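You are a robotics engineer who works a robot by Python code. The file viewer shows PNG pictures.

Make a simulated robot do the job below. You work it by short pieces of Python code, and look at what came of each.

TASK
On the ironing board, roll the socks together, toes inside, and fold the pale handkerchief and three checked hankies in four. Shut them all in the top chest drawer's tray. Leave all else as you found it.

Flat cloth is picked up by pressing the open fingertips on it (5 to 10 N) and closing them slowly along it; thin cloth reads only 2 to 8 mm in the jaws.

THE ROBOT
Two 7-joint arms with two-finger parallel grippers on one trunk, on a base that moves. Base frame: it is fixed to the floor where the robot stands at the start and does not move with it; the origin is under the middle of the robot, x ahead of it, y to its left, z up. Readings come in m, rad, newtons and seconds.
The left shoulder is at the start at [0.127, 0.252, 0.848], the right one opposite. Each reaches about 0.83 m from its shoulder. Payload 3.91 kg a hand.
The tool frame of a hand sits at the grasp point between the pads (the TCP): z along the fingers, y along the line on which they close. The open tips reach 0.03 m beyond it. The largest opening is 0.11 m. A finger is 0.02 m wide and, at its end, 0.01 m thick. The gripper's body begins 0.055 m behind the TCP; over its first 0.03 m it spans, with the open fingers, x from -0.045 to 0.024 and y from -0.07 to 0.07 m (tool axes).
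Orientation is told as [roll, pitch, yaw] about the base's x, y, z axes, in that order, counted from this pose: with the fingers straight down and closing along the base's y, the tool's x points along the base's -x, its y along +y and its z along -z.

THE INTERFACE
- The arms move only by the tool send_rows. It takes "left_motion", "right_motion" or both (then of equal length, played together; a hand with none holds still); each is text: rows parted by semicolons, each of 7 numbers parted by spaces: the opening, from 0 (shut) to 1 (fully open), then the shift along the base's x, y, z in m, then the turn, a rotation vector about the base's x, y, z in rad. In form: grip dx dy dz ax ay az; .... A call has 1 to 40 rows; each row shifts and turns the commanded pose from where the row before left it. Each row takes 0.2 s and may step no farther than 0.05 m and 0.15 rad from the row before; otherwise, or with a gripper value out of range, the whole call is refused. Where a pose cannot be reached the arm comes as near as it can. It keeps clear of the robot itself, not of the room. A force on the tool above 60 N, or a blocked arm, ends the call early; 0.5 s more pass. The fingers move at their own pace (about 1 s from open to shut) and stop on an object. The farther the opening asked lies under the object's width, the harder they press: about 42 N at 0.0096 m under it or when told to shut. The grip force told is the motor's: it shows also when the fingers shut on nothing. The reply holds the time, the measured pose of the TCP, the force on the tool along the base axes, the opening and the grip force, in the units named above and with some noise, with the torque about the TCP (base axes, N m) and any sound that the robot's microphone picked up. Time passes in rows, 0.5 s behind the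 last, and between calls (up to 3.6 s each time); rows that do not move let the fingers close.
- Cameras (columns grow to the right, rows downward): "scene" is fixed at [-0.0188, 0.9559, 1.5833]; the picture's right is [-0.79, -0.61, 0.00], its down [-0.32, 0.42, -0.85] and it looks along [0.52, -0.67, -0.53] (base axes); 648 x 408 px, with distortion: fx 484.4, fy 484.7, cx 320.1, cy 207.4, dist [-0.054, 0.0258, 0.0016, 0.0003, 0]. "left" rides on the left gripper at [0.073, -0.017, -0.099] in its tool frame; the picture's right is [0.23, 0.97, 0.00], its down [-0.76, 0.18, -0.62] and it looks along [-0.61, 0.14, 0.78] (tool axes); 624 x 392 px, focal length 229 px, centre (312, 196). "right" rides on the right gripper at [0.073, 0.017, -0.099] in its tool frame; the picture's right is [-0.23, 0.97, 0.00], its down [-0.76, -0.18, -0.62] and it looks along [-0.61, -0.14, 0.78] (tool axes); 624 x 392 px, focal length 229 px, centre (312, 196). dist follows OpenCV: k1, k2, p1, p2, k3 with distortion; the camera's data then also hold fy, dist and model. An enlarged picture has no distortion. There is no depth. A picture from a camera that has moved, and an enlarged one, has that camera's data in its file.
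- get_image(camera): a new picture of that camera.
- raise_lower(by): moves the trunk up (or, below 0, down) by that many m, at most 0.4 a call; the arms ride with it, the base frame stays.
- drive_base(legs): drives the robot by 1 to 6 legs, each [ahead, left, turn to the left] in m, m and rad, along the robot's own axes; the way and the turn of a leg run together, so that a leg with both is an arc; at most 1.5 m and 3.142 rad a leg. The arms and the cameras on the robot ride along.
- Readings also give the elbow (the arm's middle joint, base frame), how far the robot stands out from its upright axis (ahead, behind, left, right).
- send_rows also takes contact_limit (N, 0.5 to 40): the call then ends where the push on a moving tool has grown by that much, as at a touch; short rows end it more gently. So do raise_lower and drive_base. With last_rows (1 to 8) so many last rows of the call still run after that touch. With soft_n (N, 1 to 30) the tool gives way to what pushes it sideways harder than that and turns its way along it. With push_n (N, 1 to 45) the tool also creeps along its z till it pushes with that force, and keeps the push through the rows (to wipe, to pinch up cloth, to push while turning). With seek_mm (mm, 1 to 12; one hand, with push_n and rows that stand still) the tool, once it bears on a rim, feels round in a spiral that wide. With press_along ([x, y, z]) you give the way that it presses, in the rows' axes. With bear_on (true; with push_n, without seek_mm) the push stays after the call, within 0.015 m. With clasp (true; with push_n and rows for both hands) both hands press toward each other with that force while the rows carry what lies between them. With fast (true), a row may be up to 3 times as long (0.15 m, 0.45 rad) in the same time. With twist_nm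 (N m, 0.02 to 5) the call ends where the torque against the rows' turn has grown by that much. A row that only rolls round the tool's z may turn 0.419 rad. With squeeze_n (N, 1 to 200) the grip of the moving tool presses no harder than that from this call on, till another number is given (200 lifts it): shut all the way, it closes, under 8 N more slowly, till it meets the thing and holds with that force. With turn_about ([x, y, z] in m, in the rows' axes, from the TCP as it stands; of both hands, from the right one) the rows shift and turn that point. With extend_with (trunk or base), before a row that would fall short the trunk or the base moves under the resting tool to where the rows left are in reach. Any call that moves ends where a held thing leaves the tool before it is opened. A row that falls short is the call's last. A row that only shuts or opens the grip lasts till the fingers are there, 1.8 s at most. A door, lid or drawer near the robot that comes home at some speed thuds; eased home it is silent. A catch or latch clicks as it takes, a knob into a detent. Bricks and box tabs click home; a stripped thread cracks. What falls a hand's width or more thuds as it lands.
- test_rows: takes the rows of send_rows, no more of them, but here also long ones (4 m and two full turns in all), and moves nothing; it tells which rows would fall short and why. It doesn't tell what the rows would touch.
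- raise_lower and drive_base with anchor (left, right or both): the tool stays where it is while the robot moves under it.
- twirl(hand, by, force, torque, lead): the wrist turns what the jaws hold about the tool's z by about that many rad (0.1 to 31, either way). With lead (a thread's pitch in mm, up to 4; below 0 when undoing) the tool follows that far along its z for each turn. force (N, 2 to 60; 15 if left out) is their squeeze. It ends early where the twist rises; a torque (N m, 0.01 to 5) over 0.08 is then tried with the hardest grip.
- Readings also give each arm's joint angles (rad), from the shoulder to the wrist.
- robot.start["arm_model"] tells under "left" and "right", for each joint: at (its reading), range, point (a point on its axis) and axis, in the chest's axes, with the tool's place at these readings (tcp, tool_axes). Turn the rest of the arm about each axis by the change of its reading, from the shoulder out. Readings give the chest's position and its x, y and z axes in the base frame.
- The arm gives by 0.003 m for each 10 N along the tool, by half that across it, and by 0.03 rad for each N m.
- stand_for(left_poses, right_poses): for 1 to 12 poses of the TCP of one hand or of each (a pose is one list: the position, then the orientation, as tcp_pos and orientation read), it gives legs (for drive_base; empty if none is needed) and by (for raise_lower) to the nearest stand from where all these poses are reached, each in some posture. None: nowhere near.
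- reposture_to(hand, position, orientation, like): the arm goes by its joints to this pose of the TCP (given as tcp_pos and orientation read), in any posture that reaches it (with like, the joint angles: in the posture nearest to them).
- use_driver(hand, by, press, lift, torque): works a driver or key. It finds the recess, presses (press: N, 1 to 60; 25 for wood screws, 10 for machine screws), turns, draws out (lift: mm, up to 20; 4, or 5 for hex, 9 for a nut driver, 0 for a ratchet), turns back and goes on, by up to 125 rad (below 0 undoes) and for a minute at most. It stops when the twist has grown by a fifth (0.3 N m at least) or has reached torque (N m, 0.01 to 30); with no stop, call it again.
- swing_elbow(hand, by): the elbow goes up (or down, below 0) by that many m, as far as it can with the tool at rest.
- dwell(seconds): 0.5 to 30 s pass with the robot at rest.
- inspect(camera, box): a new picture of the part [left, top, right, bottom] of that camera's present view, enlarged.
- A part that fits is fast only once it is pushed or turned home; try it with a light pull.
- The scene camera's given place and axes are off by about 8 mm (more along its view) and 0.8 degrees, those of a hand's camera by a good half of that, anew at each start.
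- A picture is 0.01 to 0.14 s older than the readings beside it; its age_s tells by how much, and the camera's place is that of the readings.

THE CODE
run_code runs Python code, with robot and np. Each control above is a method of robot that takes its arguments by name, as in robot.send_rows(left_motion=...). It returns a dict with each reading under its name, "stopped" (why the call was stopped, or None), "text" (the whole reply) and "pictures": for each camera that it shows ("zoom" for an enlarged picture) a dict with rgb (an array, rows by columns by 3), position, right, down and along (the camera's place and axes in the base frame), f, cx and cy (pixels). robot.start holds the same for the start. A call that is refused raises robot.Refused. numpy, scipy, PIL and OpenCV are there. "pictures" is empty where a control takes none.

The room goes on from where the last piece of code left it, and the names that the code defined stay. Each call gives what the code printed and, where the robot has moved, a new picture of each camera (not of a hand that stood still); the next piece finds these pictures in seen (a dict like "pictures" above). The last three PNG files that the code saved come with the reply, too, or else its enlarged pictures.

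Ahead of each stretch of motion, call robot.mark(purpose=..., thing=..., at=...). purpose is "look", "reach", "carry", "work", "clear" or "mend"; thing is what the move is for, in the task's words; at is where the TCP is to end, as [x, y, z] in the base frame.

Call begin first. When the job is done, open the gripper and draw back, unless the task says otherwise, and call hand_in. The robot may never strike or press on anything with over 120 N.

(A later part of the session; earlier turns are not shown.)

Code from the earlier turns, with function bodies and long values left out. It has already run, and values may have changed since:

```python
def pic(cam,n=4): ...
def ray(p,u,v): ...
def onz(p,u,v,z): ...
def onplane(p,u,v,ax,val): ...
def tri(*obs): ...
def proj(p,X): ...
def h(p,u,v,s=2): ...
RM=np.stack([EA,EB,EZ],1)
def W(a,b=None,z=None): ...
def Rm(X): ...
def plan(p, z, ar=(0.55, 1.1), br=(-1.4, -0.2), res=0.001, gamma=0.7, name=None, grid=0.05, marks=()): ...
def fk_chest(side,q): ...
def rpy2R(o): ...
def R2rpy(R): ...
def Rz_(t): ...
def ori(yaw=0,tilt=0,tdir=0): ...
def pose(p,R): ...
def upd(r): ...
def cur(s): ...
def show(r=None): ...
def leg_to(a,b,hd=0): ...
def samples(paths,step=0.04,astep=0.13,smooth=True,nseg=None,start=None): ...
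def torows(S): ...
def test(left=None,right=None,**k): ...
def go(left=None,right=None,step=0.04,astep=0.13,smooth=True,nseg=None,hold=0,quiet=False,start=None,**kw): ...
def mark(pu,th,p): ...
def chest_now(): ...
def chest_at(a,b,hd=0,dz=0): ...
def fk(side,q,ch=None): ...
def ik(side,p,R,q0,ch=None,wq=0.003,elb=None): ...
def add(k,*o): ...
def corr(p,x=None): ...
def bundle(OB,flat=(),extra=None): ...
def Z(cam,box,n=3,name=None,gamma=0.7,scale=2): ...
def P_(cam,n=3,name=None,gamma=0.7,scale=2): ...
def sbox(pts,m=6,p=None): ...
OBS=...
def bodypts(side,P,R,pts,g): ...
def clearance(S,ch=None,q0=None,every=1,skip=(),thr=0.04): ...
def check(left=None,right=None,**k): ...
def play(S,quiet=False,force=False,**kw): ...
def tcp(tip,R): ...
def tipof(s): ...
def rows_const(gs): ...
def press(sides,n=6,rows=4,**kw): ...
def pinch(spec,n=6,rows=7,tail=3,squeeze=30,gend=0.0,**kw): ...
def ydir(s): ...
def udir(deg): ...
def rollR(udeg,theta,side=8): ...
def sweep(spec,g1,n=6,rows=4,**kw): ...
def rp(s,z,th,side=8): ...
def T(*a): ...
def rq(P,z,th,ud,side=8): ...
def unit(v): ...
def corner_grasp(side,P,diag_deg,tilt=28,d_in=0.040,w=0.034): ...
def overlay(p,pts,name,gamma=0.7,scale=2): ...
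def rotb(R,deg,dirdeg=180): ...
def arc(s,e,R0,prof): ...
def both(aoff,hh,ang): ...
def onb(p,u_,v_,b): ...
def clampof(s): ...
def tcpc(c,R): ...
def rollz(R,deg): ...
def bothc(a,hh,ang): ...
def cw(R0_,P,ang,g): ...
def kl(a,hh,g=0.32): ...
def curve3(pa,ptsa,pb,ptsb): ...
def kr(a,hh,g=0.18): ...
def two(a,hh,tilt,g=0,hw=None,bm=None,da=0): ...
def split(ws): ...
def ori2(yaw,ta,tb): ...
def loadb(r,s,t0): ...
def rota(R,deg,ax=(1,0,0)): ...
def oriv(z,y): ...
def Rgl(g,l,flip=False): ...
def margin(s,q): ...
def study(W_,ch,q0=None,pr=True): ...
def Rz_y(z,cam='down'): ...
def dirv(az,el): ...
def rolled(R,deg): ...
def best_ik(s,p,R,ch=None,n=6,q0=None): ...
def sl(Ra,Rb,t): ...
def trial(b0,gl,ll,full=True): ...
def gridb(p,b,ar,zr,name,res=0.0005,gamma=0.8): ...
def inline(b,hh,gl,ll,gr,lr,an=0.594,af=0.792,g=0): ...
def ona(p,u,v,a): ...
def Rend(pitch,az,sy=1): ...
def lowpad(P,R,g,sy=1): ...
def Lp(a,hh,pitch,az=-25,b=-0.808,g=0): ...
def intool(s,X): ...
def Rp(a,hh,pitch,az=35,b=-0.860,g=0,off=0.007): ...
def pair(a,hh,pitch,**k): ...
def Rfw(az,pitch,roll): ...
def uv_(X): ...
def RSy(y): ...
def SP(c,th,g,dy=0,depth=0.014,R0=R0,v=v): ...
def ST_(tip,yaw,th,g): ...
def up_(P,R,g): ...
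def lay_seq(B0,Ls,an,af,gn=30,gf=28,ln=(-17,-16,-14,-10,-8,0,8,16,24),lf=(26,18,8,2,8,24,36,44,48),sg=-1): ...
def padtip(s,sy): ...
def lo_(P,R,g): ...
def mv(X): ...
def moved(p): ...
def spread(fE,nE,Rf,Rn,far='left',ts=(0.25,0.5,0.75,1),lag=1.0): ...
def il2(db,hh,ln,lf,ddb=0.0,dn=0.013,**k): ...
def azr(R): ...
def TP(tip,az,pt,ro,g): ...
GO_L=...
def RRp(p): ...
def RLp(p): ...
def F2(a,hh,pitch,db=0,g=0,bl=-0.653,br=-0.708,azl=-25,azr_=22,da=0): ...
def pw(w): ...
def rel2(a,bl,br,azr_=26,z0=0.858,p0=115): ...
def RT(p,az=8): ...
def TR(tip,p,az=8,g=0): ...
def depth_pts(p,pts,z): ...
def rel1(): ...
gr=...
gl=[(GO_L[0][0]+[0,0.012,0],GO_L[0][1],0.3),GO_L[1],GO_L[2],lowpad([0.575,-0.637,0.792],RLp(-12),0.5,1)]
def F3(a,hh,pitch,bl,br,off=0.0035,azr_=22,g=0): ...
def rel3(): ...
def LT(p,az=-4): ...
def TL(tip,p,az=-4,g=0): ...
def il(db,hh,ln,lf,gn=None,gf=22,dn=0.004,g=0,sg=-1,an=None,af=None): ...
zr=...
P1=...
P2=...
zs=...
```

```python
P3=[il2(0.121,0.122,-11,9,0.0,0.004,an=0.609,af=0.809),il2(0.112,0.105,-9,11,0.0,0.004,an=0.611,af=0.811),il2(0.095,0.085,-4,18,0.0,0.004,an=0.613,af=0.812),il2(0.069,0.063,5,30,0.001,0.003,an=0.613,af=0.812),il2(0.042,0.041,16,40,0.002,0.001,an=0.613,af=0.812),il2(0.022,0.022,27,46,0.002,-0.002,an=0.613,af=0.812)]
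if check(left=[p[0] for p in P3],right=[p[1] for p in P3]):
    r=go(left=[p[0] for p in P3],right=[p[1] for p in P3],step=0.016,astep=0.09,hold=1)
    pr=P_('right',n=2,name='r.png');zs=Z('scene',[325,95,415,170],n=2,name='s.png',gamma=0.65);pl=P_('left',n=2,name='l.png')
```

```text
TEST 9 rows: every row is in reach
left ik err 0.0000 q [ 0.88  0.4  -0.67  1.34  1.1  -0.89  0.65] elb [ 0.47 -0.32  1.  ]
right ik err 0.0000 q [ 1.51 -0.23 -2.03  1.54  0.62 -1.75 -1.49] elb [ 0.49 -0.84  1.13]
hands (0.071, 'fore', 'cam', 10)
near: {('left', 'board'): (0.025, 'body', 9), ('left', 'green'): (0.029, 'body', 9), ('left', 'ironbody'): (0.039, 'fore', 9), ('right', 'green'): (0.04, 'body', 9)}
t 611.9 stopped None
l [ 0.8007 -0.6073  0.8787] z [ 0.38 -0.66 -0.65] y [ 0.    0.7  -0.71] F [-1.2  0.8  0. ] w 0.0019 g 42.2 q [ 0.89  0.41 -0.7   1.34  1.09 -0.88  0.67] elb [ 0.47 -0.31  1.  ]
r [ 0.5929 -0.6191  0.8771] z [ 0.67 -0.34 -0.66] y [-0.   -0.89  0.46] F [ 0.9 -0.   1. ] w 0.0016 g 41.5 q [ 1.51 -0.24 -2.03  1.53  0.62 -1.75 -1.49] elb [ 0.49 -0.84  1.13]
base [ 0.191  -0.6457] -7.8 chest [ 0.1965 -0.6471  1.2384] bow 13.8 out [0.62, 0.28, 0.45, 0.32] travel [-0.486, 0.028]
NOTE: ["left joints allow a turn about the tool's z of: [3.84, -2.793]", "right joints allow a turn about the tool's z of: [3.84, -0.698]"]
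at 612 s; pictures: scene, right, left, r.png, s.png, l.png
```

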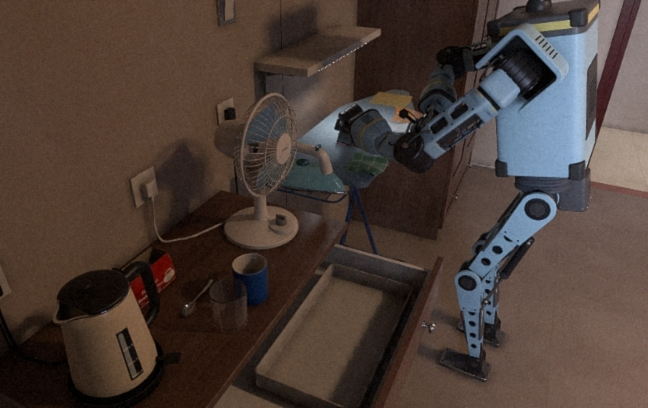

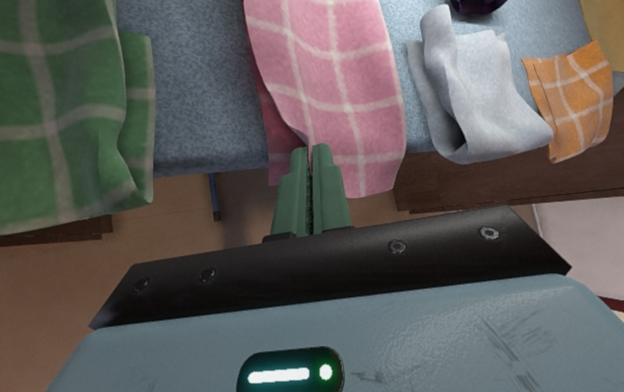

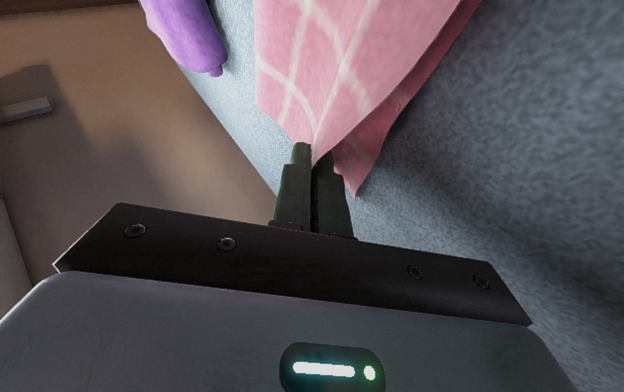

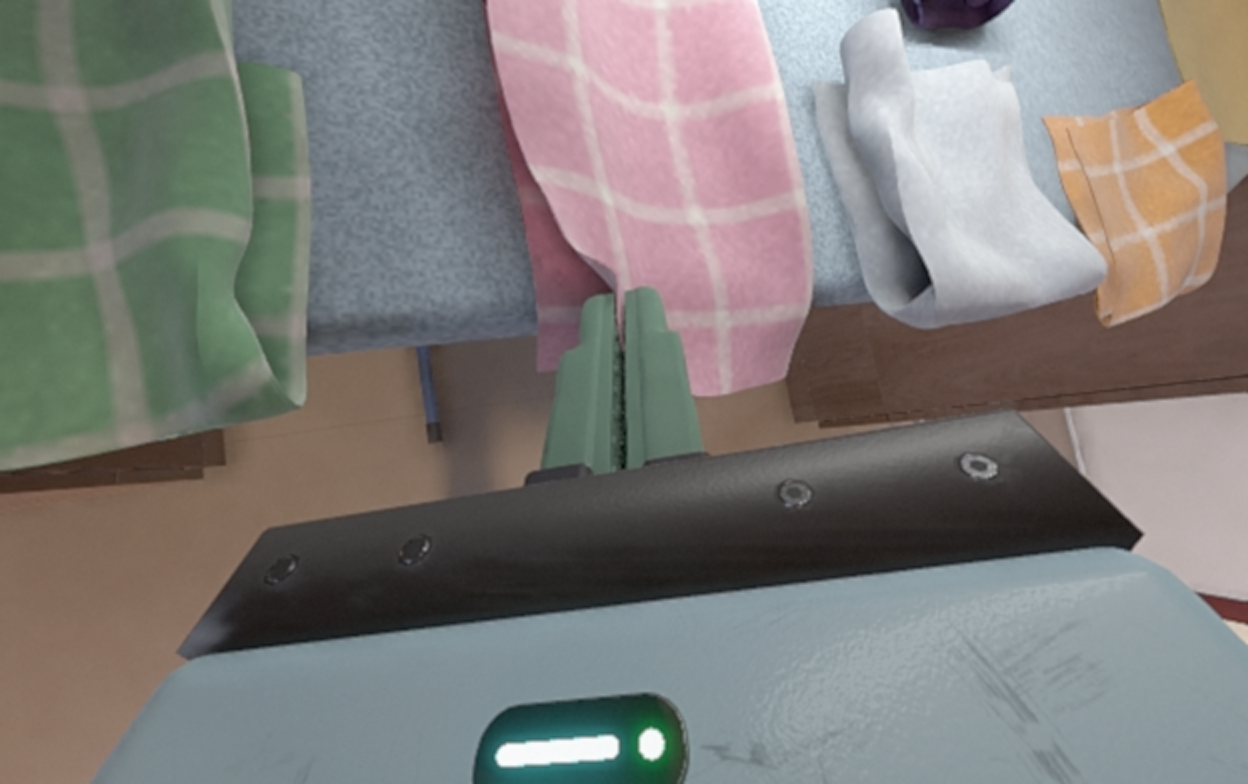

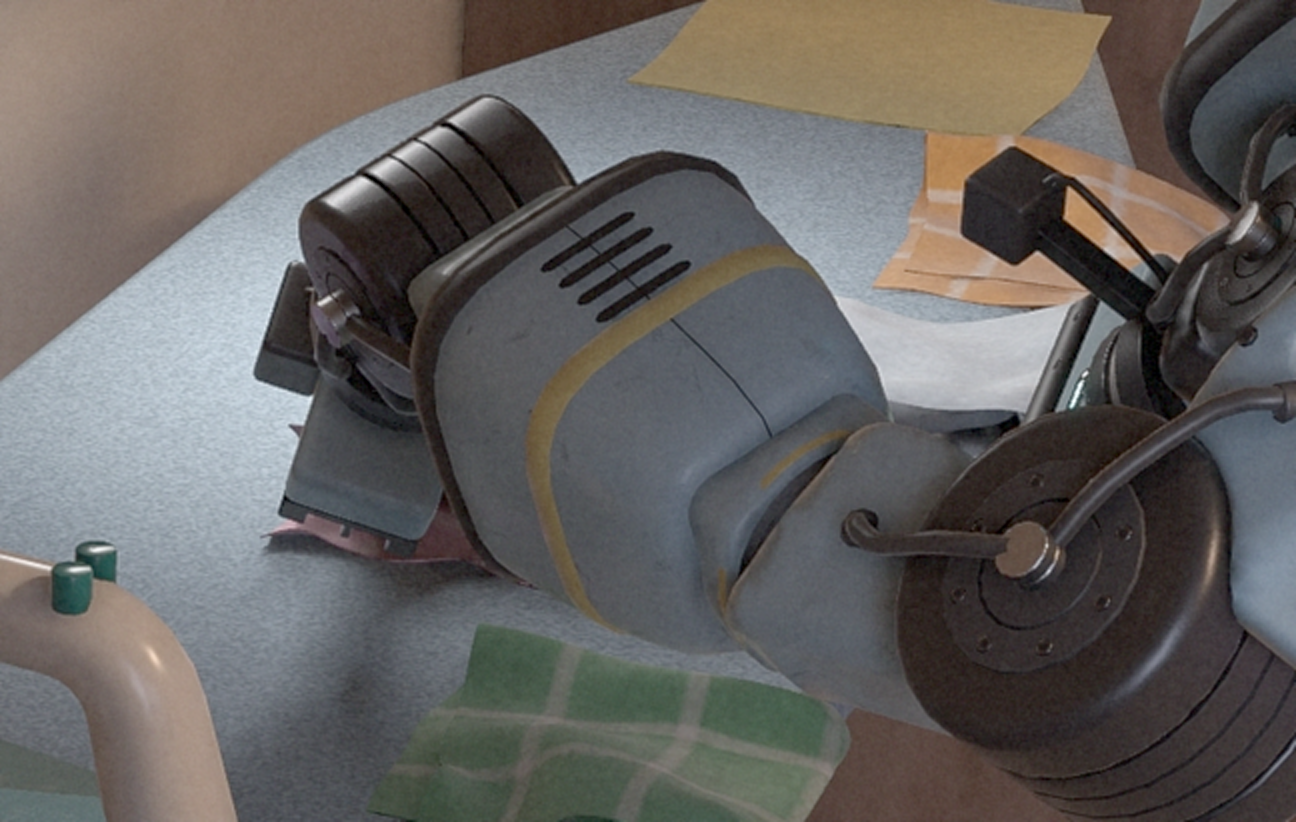

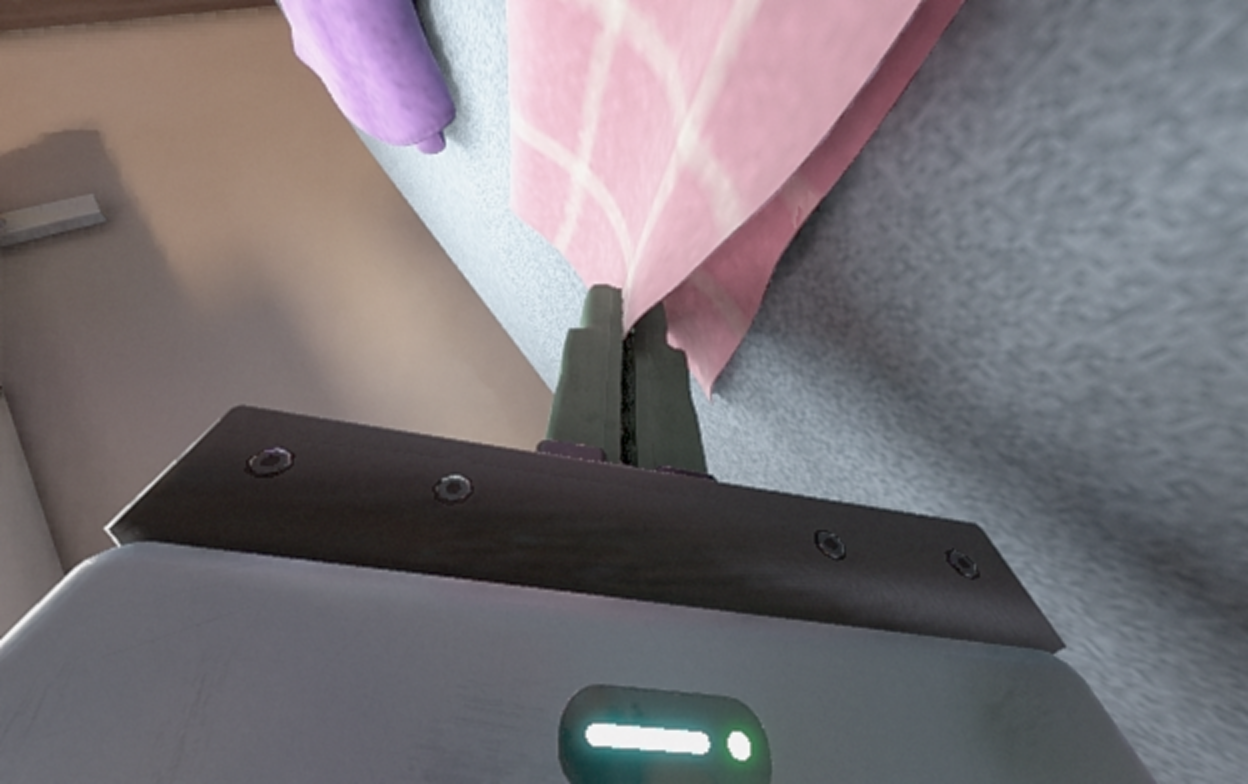

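```python
import inspect as _i
show()
print(OBS)
```

```text
t 611.9 stopped None
l [ 0.8007 -0.6073  0.8787] z [ 0.38 -0.66 -0.65] y [ 0.    0.7  -0.71] F [-1.2  0.8  0. ] w 0.0019 g 42.2 q [ 0.89  0.41 -0.7   1.34  1.09 -0.88  0.67] elb [ 0.47 -0.31  1.  ]
r [ 0.5929 -0.6191  0.8771] z [ 0.67 -0.34 -0.66] y [-0.   -0.89  0.46] F [ 0.9 -0.   1. ] w 0.0016 g 41.5 q [ 1.51 -0.24 -2.03  1.53  0.62 -1.75 -1.49] elb [ 0.49 -0.84  1.13]
base [ 0.191  -0.6457] -7.8 chest [ 0.1965 -0.6471  1.2384] bow 13.8 out [0.62, 0.28, 0.45, 0.32] travel [-0.486, 0.028]
NOTE: ["left joints allow a turn about the tool's z of: [3.84, -2.793]", "right joints allow a turn about the tool's z of: [3.84, -0.698]"]
{'shelf': ([0.865, -1.165, 1.117], [1.07, -0.44, 1.151]), 'wall': ([1.068, -2, 0], [1.2, 1, 2]), 'brk1': ([0.93, -0.52, 1.09], [1.07, -0.48, 1.125]), 'brk2': ([0.93, -1.12, 1.09], [1.07, -1.08, 1.125]), 'ironbody': ([0.66, -0.378, 0.8], [0.93, -0.22, 0.885]), 'ironhandle': ([0.715, -0.32, 0.85], [0.93, -0.27, 0.972]), 'fan': ([0.68, -0.17, 0.8], [0.97, 0.12, 1.23]), 'ward': ([0.49, -2.2, 0], [1.07, -1.36, 2]), 'board': ([0.615, -1.33, 0.79], [0.968, -0.375, 0.832]), 'chest': ([0.61, -0.185, 0], [1.07, 0.69, 0.798]), 'dfront': ([0.29, -0.17, 0.59], [0.343, 0.66, 0.77]), 'dside': ([0.33, -0.15, 0.6], [0.62, -0.125, 0.745]), 'socks': ([0.76, -0.875, 0.83], [0.88, -0.775, 0.89]), 'pale': ([0.6, -0.885, 0.83], [0.74, -0.74, 0.865]), 'green': ([0.595, -0.535, 0.83], [0.725, -0.41, 0.862]), 'orange': ([0.595, -1.05, 0.82], [0.73, -0.91, 0.865])}
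at 612 s; pictures: none, as the robot has not moved
```

```python
rl,rr=rel1()
np.set_printoptions(precision=3,suppress=True)
def pr(L):
    for p,R,g in L: print(' tip',p+0.03*(RM.T@R[:,2]),'z',RM.T@R[:,2],'y',RM.T@R[:,1],g)
print('gl');pr(gl);print('gr');pr(gr);print('GO_L');pr(GO_L)
```

```text
gl
 tip [ 0.745 -0.563  0.925] z [ 0.561 -0.623 -0.545] y [ 0.268  0.759 -0.593] 0.3
 tip [ 0.66  -0.575  0.925] z [ 0.731 -0.571 -0.375] y [0.639 0.765 0.081] 0.35
 tip [ 0.585 -0.6    0.885] z [ 0.861 -0.497 -0.105] y [0.361 0.454 0.815] 0.4
 tip [ 0.569 -0.637  0.819] z [ 0.887 -0.423  0.188] y [-0.208 -0.     0.978] 0.5
gr
 tip [ 0.57  -0.635  0.895] z [ 0.647 -0.027 -0.762] y [-0.095 -0.995 -0.045] 0.3
 tip [ 0.56  -0.68   0.885] z [ 0.813  0.317 -0.488] y [-0.069 -0.781 -0.621] 0.35
 tip [ 0.56  -0.715  0.855] z [ 0.899  0.428 -0.088] y [ 0.074 -0.346 -0.935] 0.4
 tip [ 0.573 -0.727  0.824] z [0.907 0.375 0.193] y [ 0.208  0.    -0.978] 0.45
GO_L
 tip [ 0.745 -0.575  0.925] z [ 0.561 -0.623 -0.545] y [ 0.268  0.759 -0.593] 0.3
 tip [ 0.66  -0.575  0.925] z [ 0.731 -0.571 -0.375] y [0.639 0.765 0.081] 0.35
 tip [ 0.585 -0.6    0.885] z [ 0.861 -0.497 -0.105] y [0.361 0.454 0.815] 0.4
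 tip [ 0.57  -0.633  0.824] z [ 0.887 -0.423  0.188] y [-0.208 -0.     0.978] 0.45
at 612 s; pictures: none, as the robot has not moved
```

```python
gl2=gl[:3]+[lowpad([0.575,-0.63,0.792],RLp(-12),0.5,1)]
gr2=list(gr)
L=rl+gl2;R_=rr+gr2
ok=check(L,R_,step=[0.018]*3+[0.04]*4,nseg=[3,0,0,0,0,0,0])
print(ok)
```

```text
TEST 32 rows: every row is in reach
left ik err 0.0001 q [ 0.13  0.39 -0.97  1.58 -2.09 -0.85  0.63] elb [ 0.25 -0.29  0.92]
right ik err 0.0000 q [ 0.95  0.43 -2.06  1.55 -1.41 -1.38  0.64] elb [ 0.36 -1.04  0.99]
hands (0.064, 'body', 'body', 24)
near: {('left', 'ironbody'): (0.04, 'fore', 0), ('left', 'board'): (0.026, 'body', 0), ('left', 'green'): (0.028, 'body', 6), ('left', 'ironhandle'): (0.034, 'fore', 6), ('right', 'green'): (0.04, 'body', 0)}
True
at 612 s; pictures: scene
```

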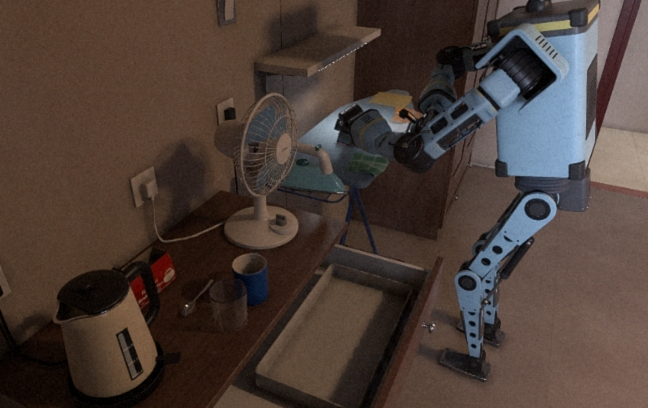

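```python
mark('clear','pink checked hanky',rl[-1][0])
r=go(rl,rr,step=0.018,nseg=[3,0,0],quiet=True)
mark('reach','pink checked hanky',gr2[-1][0])
r=go(gl2[:2],gr2[:2],quiet=True)
pL0=P_('left',2,'l0');pR0=P_('right',2,'r0')
r=go(gl2[2:],gr2[2:])
pL=P_('left',2,'l');pR=P_('right',2,'r')
```

```text
Traceback (most recent call last):
  File "code314", line 5, in <module>
    pL0=P_('left',2,'l0');pR0=P_('right',2,'r0')
  File "code23", line 8, in P_
    if name: save(p['rgb'],name,gamma,scale)
             ~~~~^^^^^^^^^^^^^^^^^^^^^^^^^^^
  File "code2", line 15, in save
    Image.fromarray(a).save(name)
    ~~~~~~~~~~~~~~~~~~~~~~~^^^^^^
ValueError: unknown file extension:
at 617 s; pictures: scene, right, left
```

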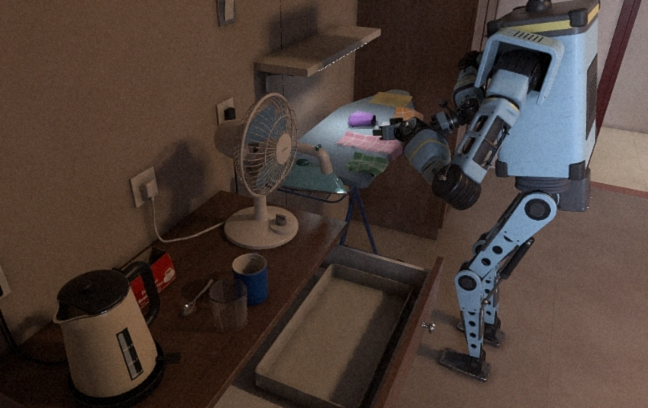

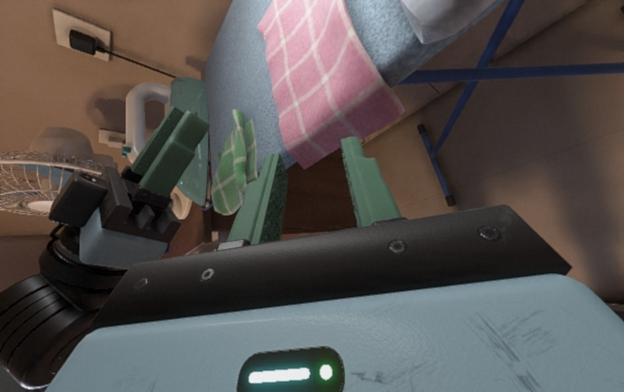

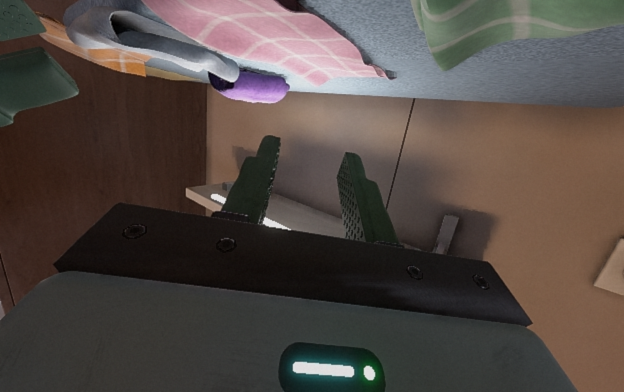

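```python
pL0=P_('left',2,'l0.png');pR0=P_('right',2,'r0.png')
pS=Z('scene',[330,105,430,180],3,'s.png')
show()
```

```text
t 617.1 stopped None
l [ 0.638 -0.558  0.936] z [ 0.73 -0.58 -0.37] y [0.64 0.76 0.08] F [0.2 1.4 0.2] w 0.0394 g 0.1 q [ 0.35  0.76 -0.67  2.22  0.07 -0.65  0.54] elb [ 0.33 -0.19  0.98]
r [ 0.535 -0.69   0.9  ] z [ 0.81  0.32 -0.49] y [-0.06 -0.78 -0.62] F [ 0.  -0.4  1.2] w 0.0374 g 0.1 q [ 1.32  0.41 -2.02  2.2  -0.27 -1.38 -0.66] elb [ 0.44 -1.04  1.07]
base [ 0.191 -0.646] -7.8 chest [ 0.197 -0.647  1.238] bow 13.9 out [0.47, 0.28, 0.54, 0.43] travel [-0.486, 0.028]
NOTE: ["left joints allow a turn about the tool's z of: [5.061, -2.618]", "right joints allow a turn about the tool's z of: [4.189, -2.967]"]
at 617 s; pictures: l0.png, r0.png, s.png
```

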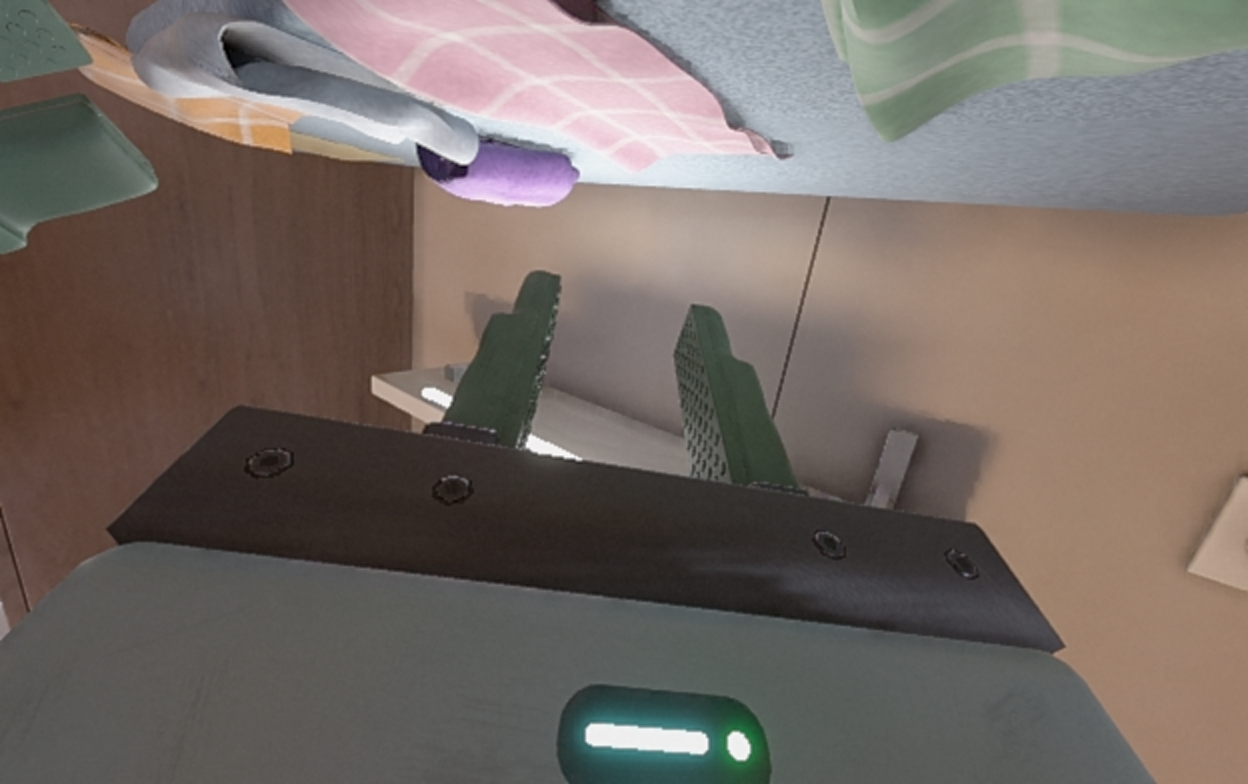

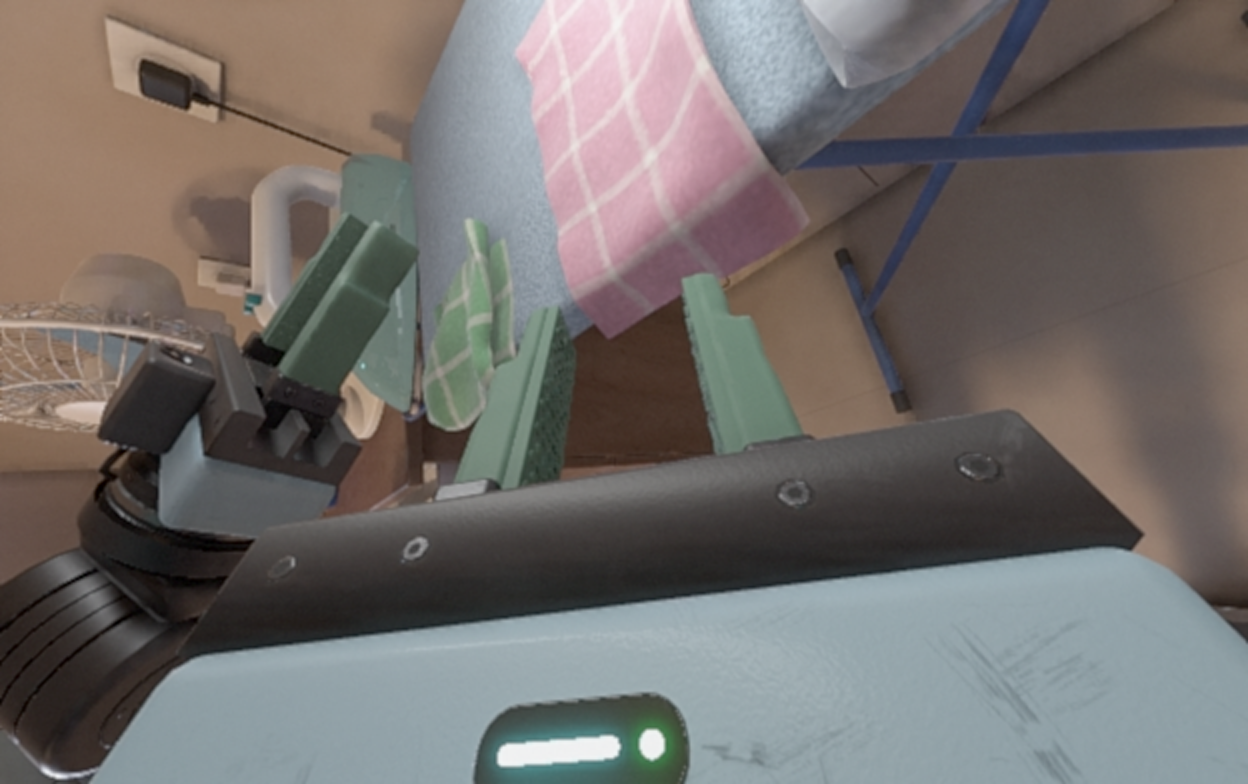

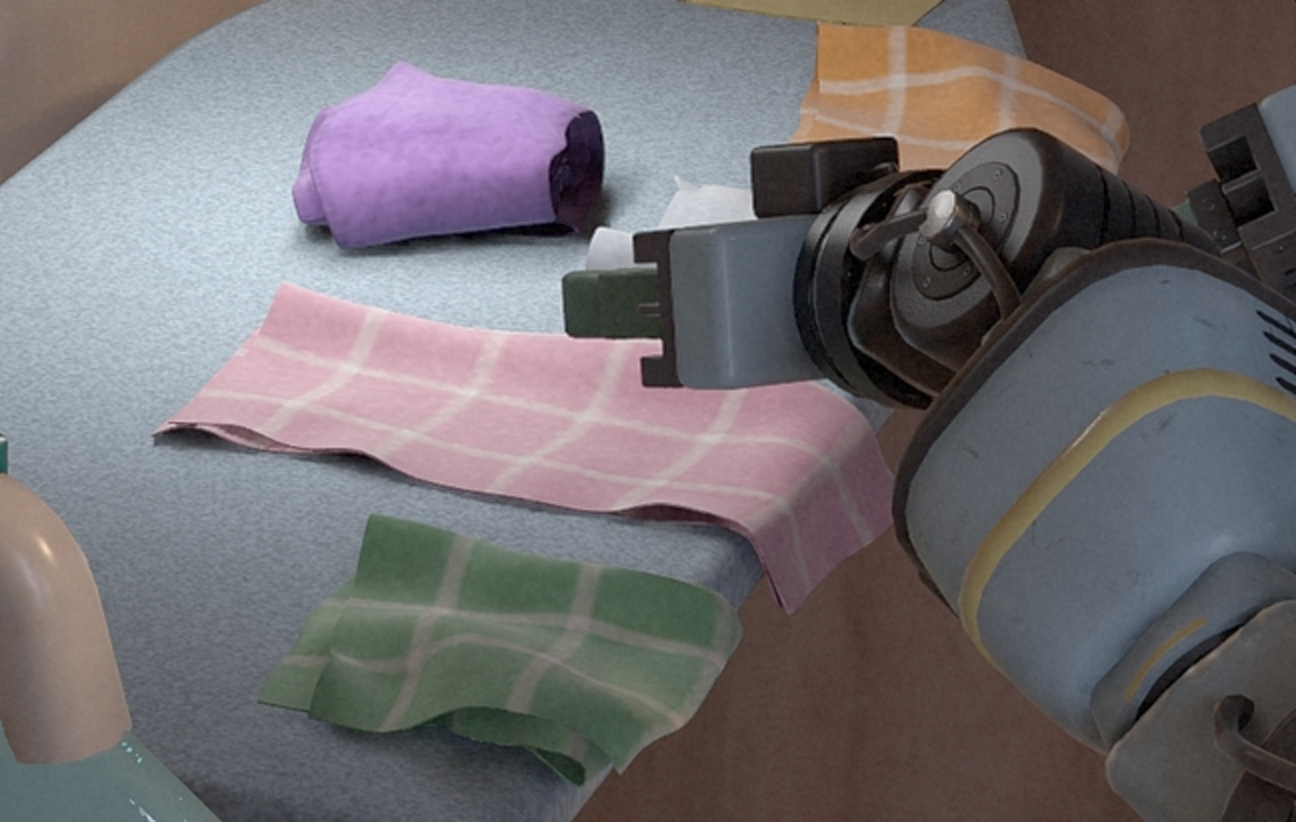

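```python
print('raw near',T(h(pS,790,613),h(pR0,610,338)))
print('raw far',T(h(pS,155,436),h(pL0,790,152)))
print('tube far',T(h(pS,284,283),h(pL0,640,170)))
print('tube near onb',onb(pR0,808/2,222/2,-0.72) , ona(pR0,808/2,222/2,0.60),ona(pR0,808/2,222/2,0.605))
for uv in [(155,436),(284,283),(262,703),(370,516),(620,770)]:
    print(uv,Rm(onz(pS,uv[0]/2,uv[1]/2,0.835)))
```

```text
raw near (array([ 0.605, -0.6  ,  0.813]), [0.0004, 0.0004])
raw far (array([ 0.831, -0.594,  0.833]), [0.0014, 0.0014])
tube far (array([ 0.828, -0.699,  0.848]), [0.0041, 0.0041])
tube near onb [ 0.594 -0.72   0.815] [ 0.6   -0.717  0.805] [ 0.605 -0.714  0.796]
(155, 436) [ 0.83  -0.593  0.835]
(284, 283) [ 0.841 -0.737  0.835]
(262, 703) [ 0.722 -0.423  0.835]
(370, 516) [ 0.741 -0.565  0.835]
(620, 770) [ 0.607 -0.429  0.835]
at 617 s; pictures: none, as the robot has not moved
```

```python
gl3=[gl2[2],lowpad([0.578,-0.622,0.792],RLp(-12),0.5,1)]
gr3=[gr2[2],lowpad([0.582,-0.702,0.796],RRp(-12),0.47,-1)]
if check(gl3,gr3):
    mark('reach','pink checked hanky',gr3[-1][0])
    r=go(gl3,gr3)
    pL=P_('left',2,'l.png');pR=P_('right',2,'r.png')
```

```text
TEST 13 rows: every row is in reach
left ik err 0.0001 q [ 0.14  0.42 -0.98  1.59 -2.07 -0.87  0.63] elb [ 0.25 -0.29  0.92]
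right ik err 0.0000 q [ 0.94  0.37 -2.06  1.51 -1.38 -1.39  0.62] elb [ 0.36 -1.02  0.98]
hands (0.063, 'body', 'body', 4)
near: {}
t 620.2 stopped None
l [ 0.546 -0.61   0.812] z [ 0.89 -0.42  0.19] y [-0.21 -0.    0.98] F [0.1 1.4 0.5] w 0.0534 g 0.0 q [ 0.08  0.37 -0.87  1.58 -2.19 -0.8   0.69] elb [ 0.23 -0.3   0.92]
r [ 0.549 -0.713  0.815] z [0.91 0.37 0.19] y [ 0.2   0.   -0.98] F [-0.3  0.1  1. ] w 0.0522 g 0.1 q [ 0.9   0.38 -2.    1.51 -1.42 -1.34  0.61] elb [ 0.35 -1.02  0.97]
base [ 0.191 -0.646] -7.8 chest [ 0.196 -0.647  1.238] bow 13.8 out [0.41, 0.28, 0.43, 0.43] travel [-0.486, 0.028]
NOTE: ["left joints allow a turn about the tool's z of: [4.014, -2.443]", "right joints allow a turn about the tool's z of: [2.269, -3.665]"]
at 620 s; pictures: scene, right, left, l.png, r.png
```

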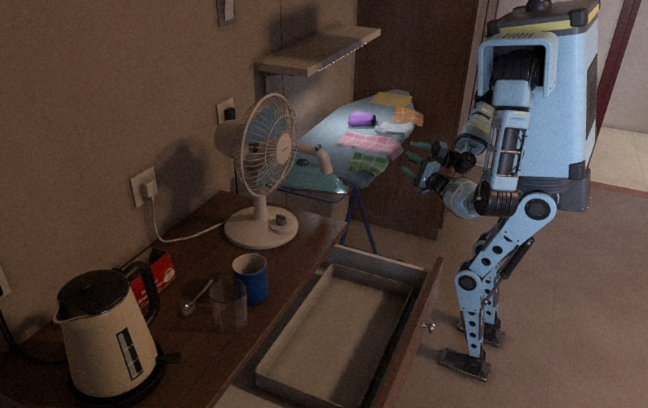

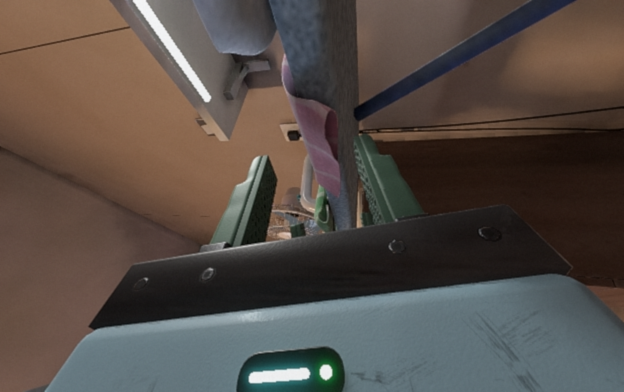

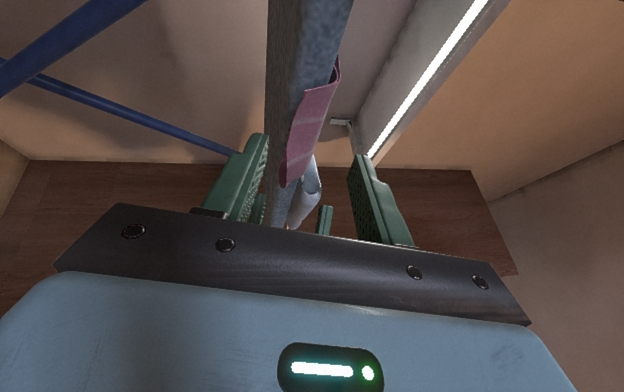

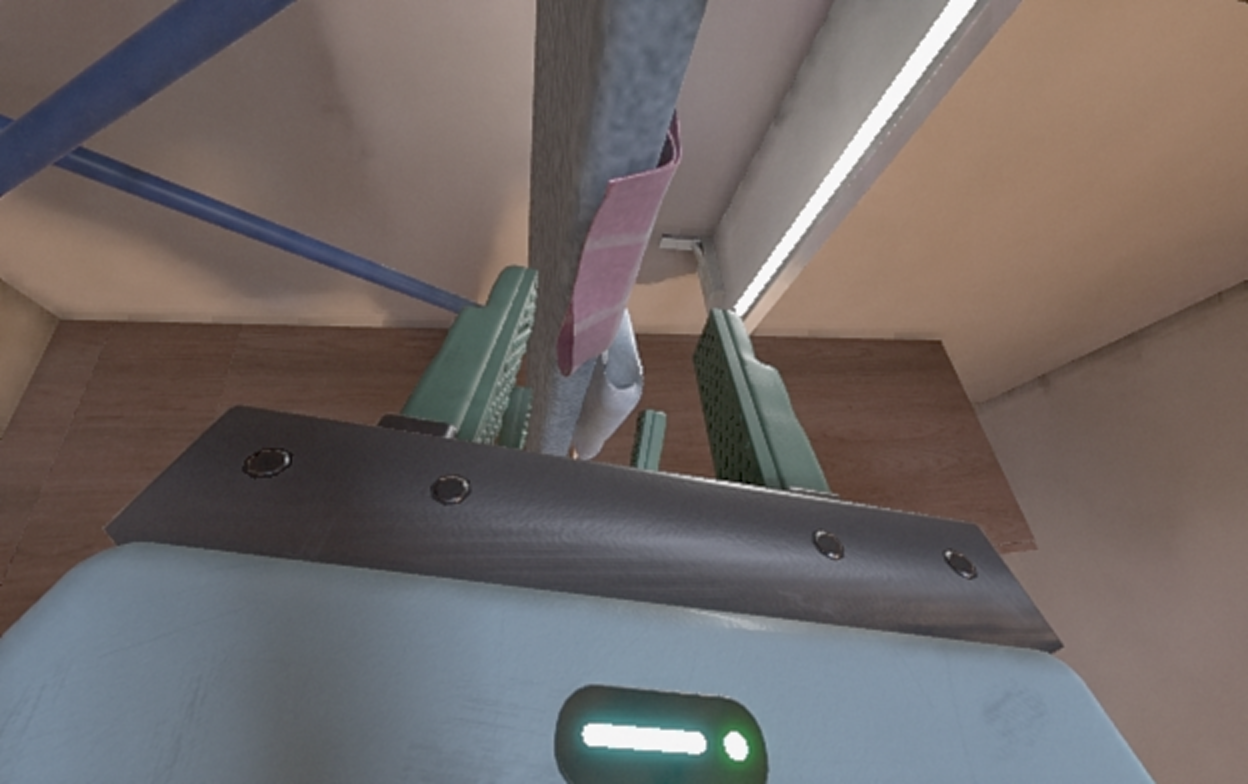

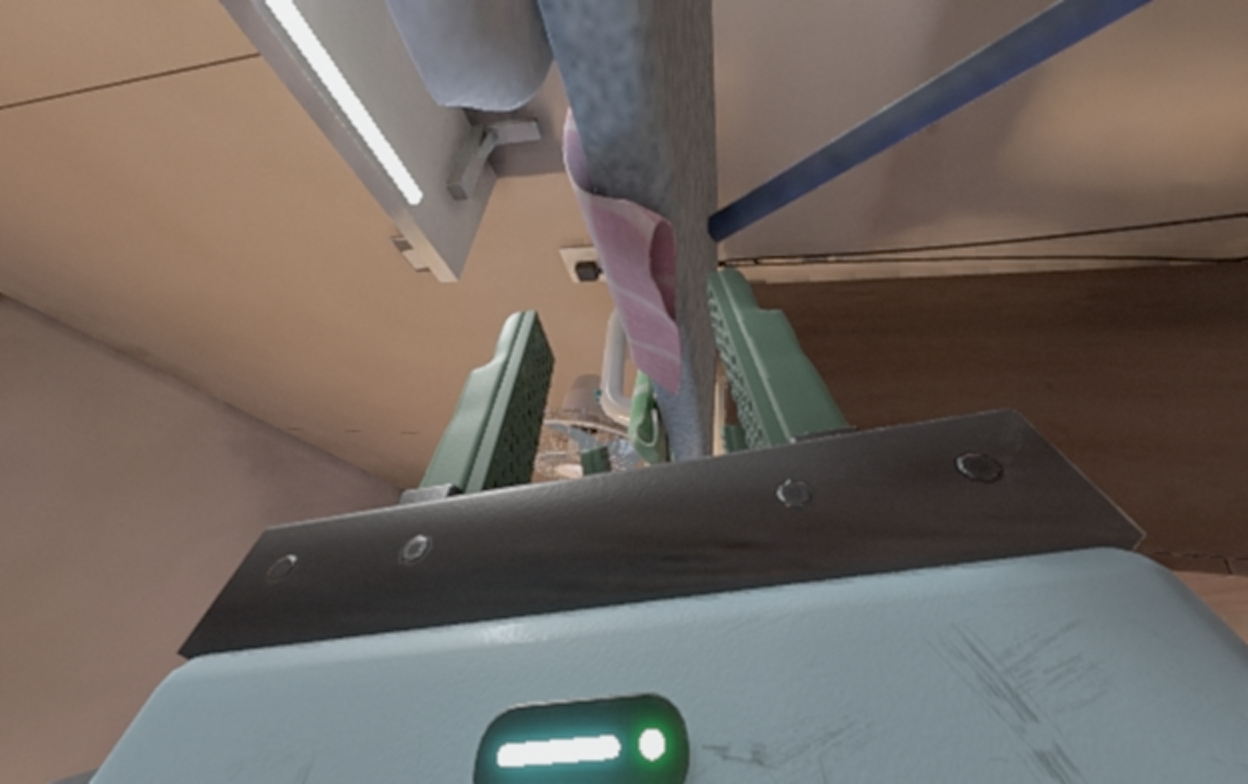

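```python
print('raw near',T(h(pL,610,182),h(pR,677,391)))
print('raw near',T(h(pL,610,182),h(pS,790,613)))
print('tube near',T(h(pL,567,374),h(pR,667,221)))
print('tube near',T(h(pR0,808,222),h(pR,667,221)))
print(padtip('right',-1),padtip('left',1))
zl=Z('left',[260,70,380,200],4,'zl.png');zr=Z('right',[270,80,390,210],4,'zr.png')
```

```text
raw near (array([ 0.609, -0.6  ,  0.813]), [0.0025, 0.0025])
raw near (array([ 0.606, -0.599,  0.812]), [0.0018, 0.0018])
tube near (array([ 0.603, -0.716,  0.807]), [0.0015, 0.0015])
tube near (array([ 0.601, -0.718,  0.805]), [0.0008, 0.0008])
[ 0.571 -0.701  0.847] [ 0.566 -0.623  0.844]
at 620 s; pictures: zl.png, zr.png
```

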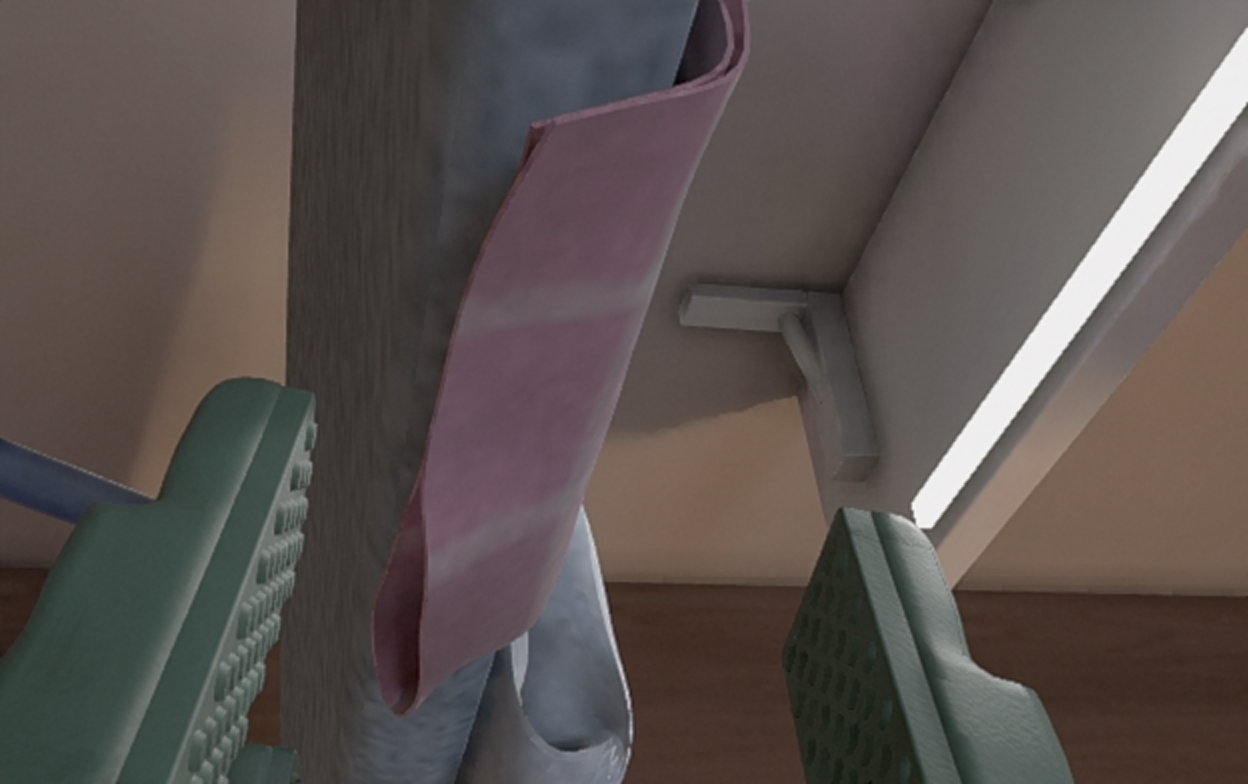

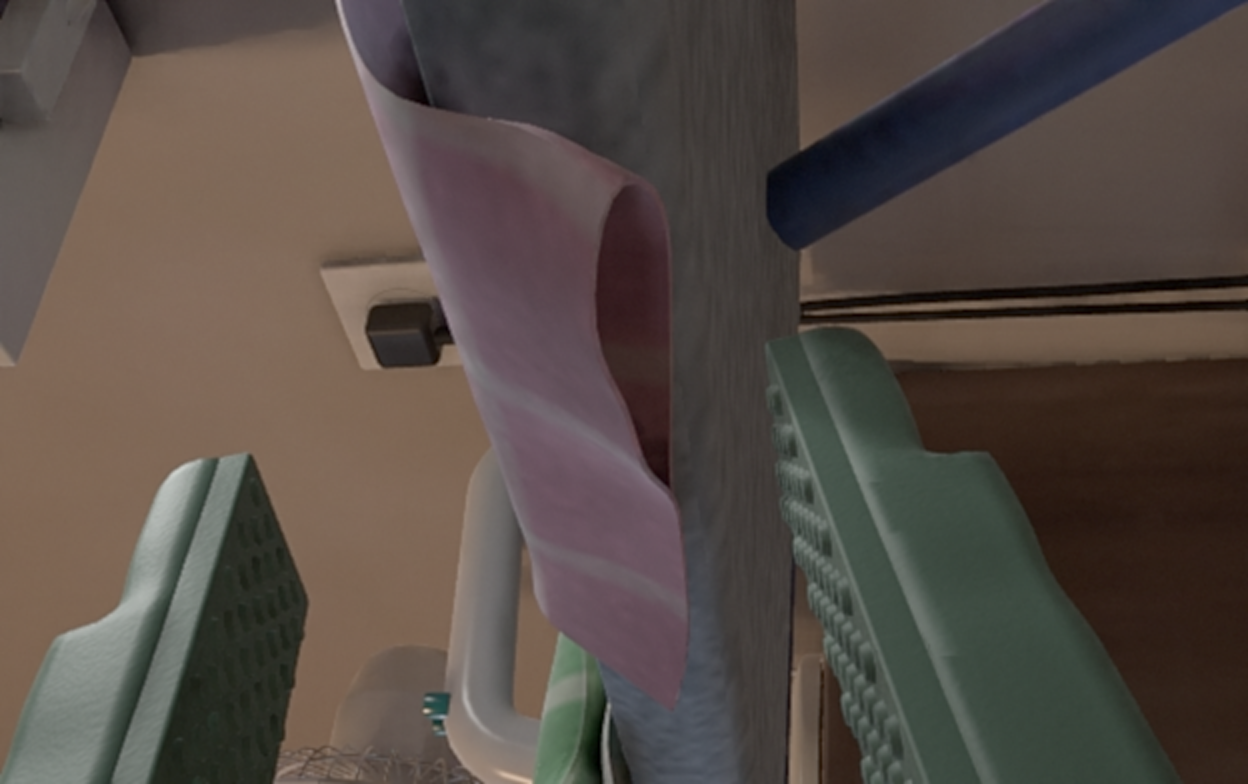

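```python
bl,br=-0.619,-0.698
Ls=[lowpad([0.612,bl,0.797],RLp(-12),0.5,1),lowpad([0.612,bl,0.809],RLp(-12),0.5,1),lowpad([0.605,bl,0.820],RLp(-10),0.46,1),lowpad([0.612,bl,0.834],RLp(-6),0.36,1)]
Rs=[lowpad([0.6135,br,0.794],RRp(-12),0.47,-1),lowpad([0.612,br,0.805],RRp(-12),0.47,-1),lowpad([0.604,br,0.818],RRp(-10),0.45,-1),lowpad([0.6135,br,0.834],RRp(-6),0.36,-1)]
if check(Ls,Rs,step=0.01):
    mark('reach','pink checked hanky',Rs[-1][0])
    r=go(Ls,Rs,step=[0.015,0.006,0.007,0.008])
    zl=Z('left',[250,60,400,230],4,'zl.png');zr=Z('right',[240,60,390,230],4,'zr.png')
```

```text
TEST 10 rows: every row is in reach
left ik err 0.0000 q [ 0.04  0.35 -0.71  1.78 -1.97 -0.52  0.5 ] elb [ 0.22 -0.3   0.92]
right ik err 0.0000 q [ 1.    0.43 -1.95  1.66 -1.24 -1.22  0.53] elb [ 0.37 -1.04  1.  ]
hands (0.064, 'body', 'body', 2)
near: {('right', 'pale'): (0.026, 'fing', 10)}
t 622.8 stopped None
l [ 0.583 -0.605  0.852] z [ 0.9  -0.42  0.09] y [-0.1  -0.    0.99] F [0.3 1.2 0.5] w 0.04 g 0.1 q [ 0.03  0.35 -0.7   1.78 -1.98 -0.51  0.5 ] elb [ 0.22 -0.3   0.92]
r [ 0.585 -0.709  0.85 ] z [0.92 0.37 0.1 ] y [ 0.11  0.   -0.99] F [-0.1 -0.1  0.8] w 0.0394 g 0.1 q [ 1.    0.43 -1.94  1.66 -1.25 -1.22  0.53] elb [ 0.37 -1.04  1.  ]
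base [ 0.191 -0.646] -7.8 chest [ 0.197 -0.647  1.238] bow 13.9 out [0.44, 0.28, 0.42, 0.44] travel [-0.486, 0.028]
NOTE: ["left joints allow a turn about the tool's z of: [4.189, -2.618]", "right joints allow a turn about the tool's z of: [2.443, -3.665]"]
at 623 s; pictures: scene, right, left, zl.png, zr.png
```

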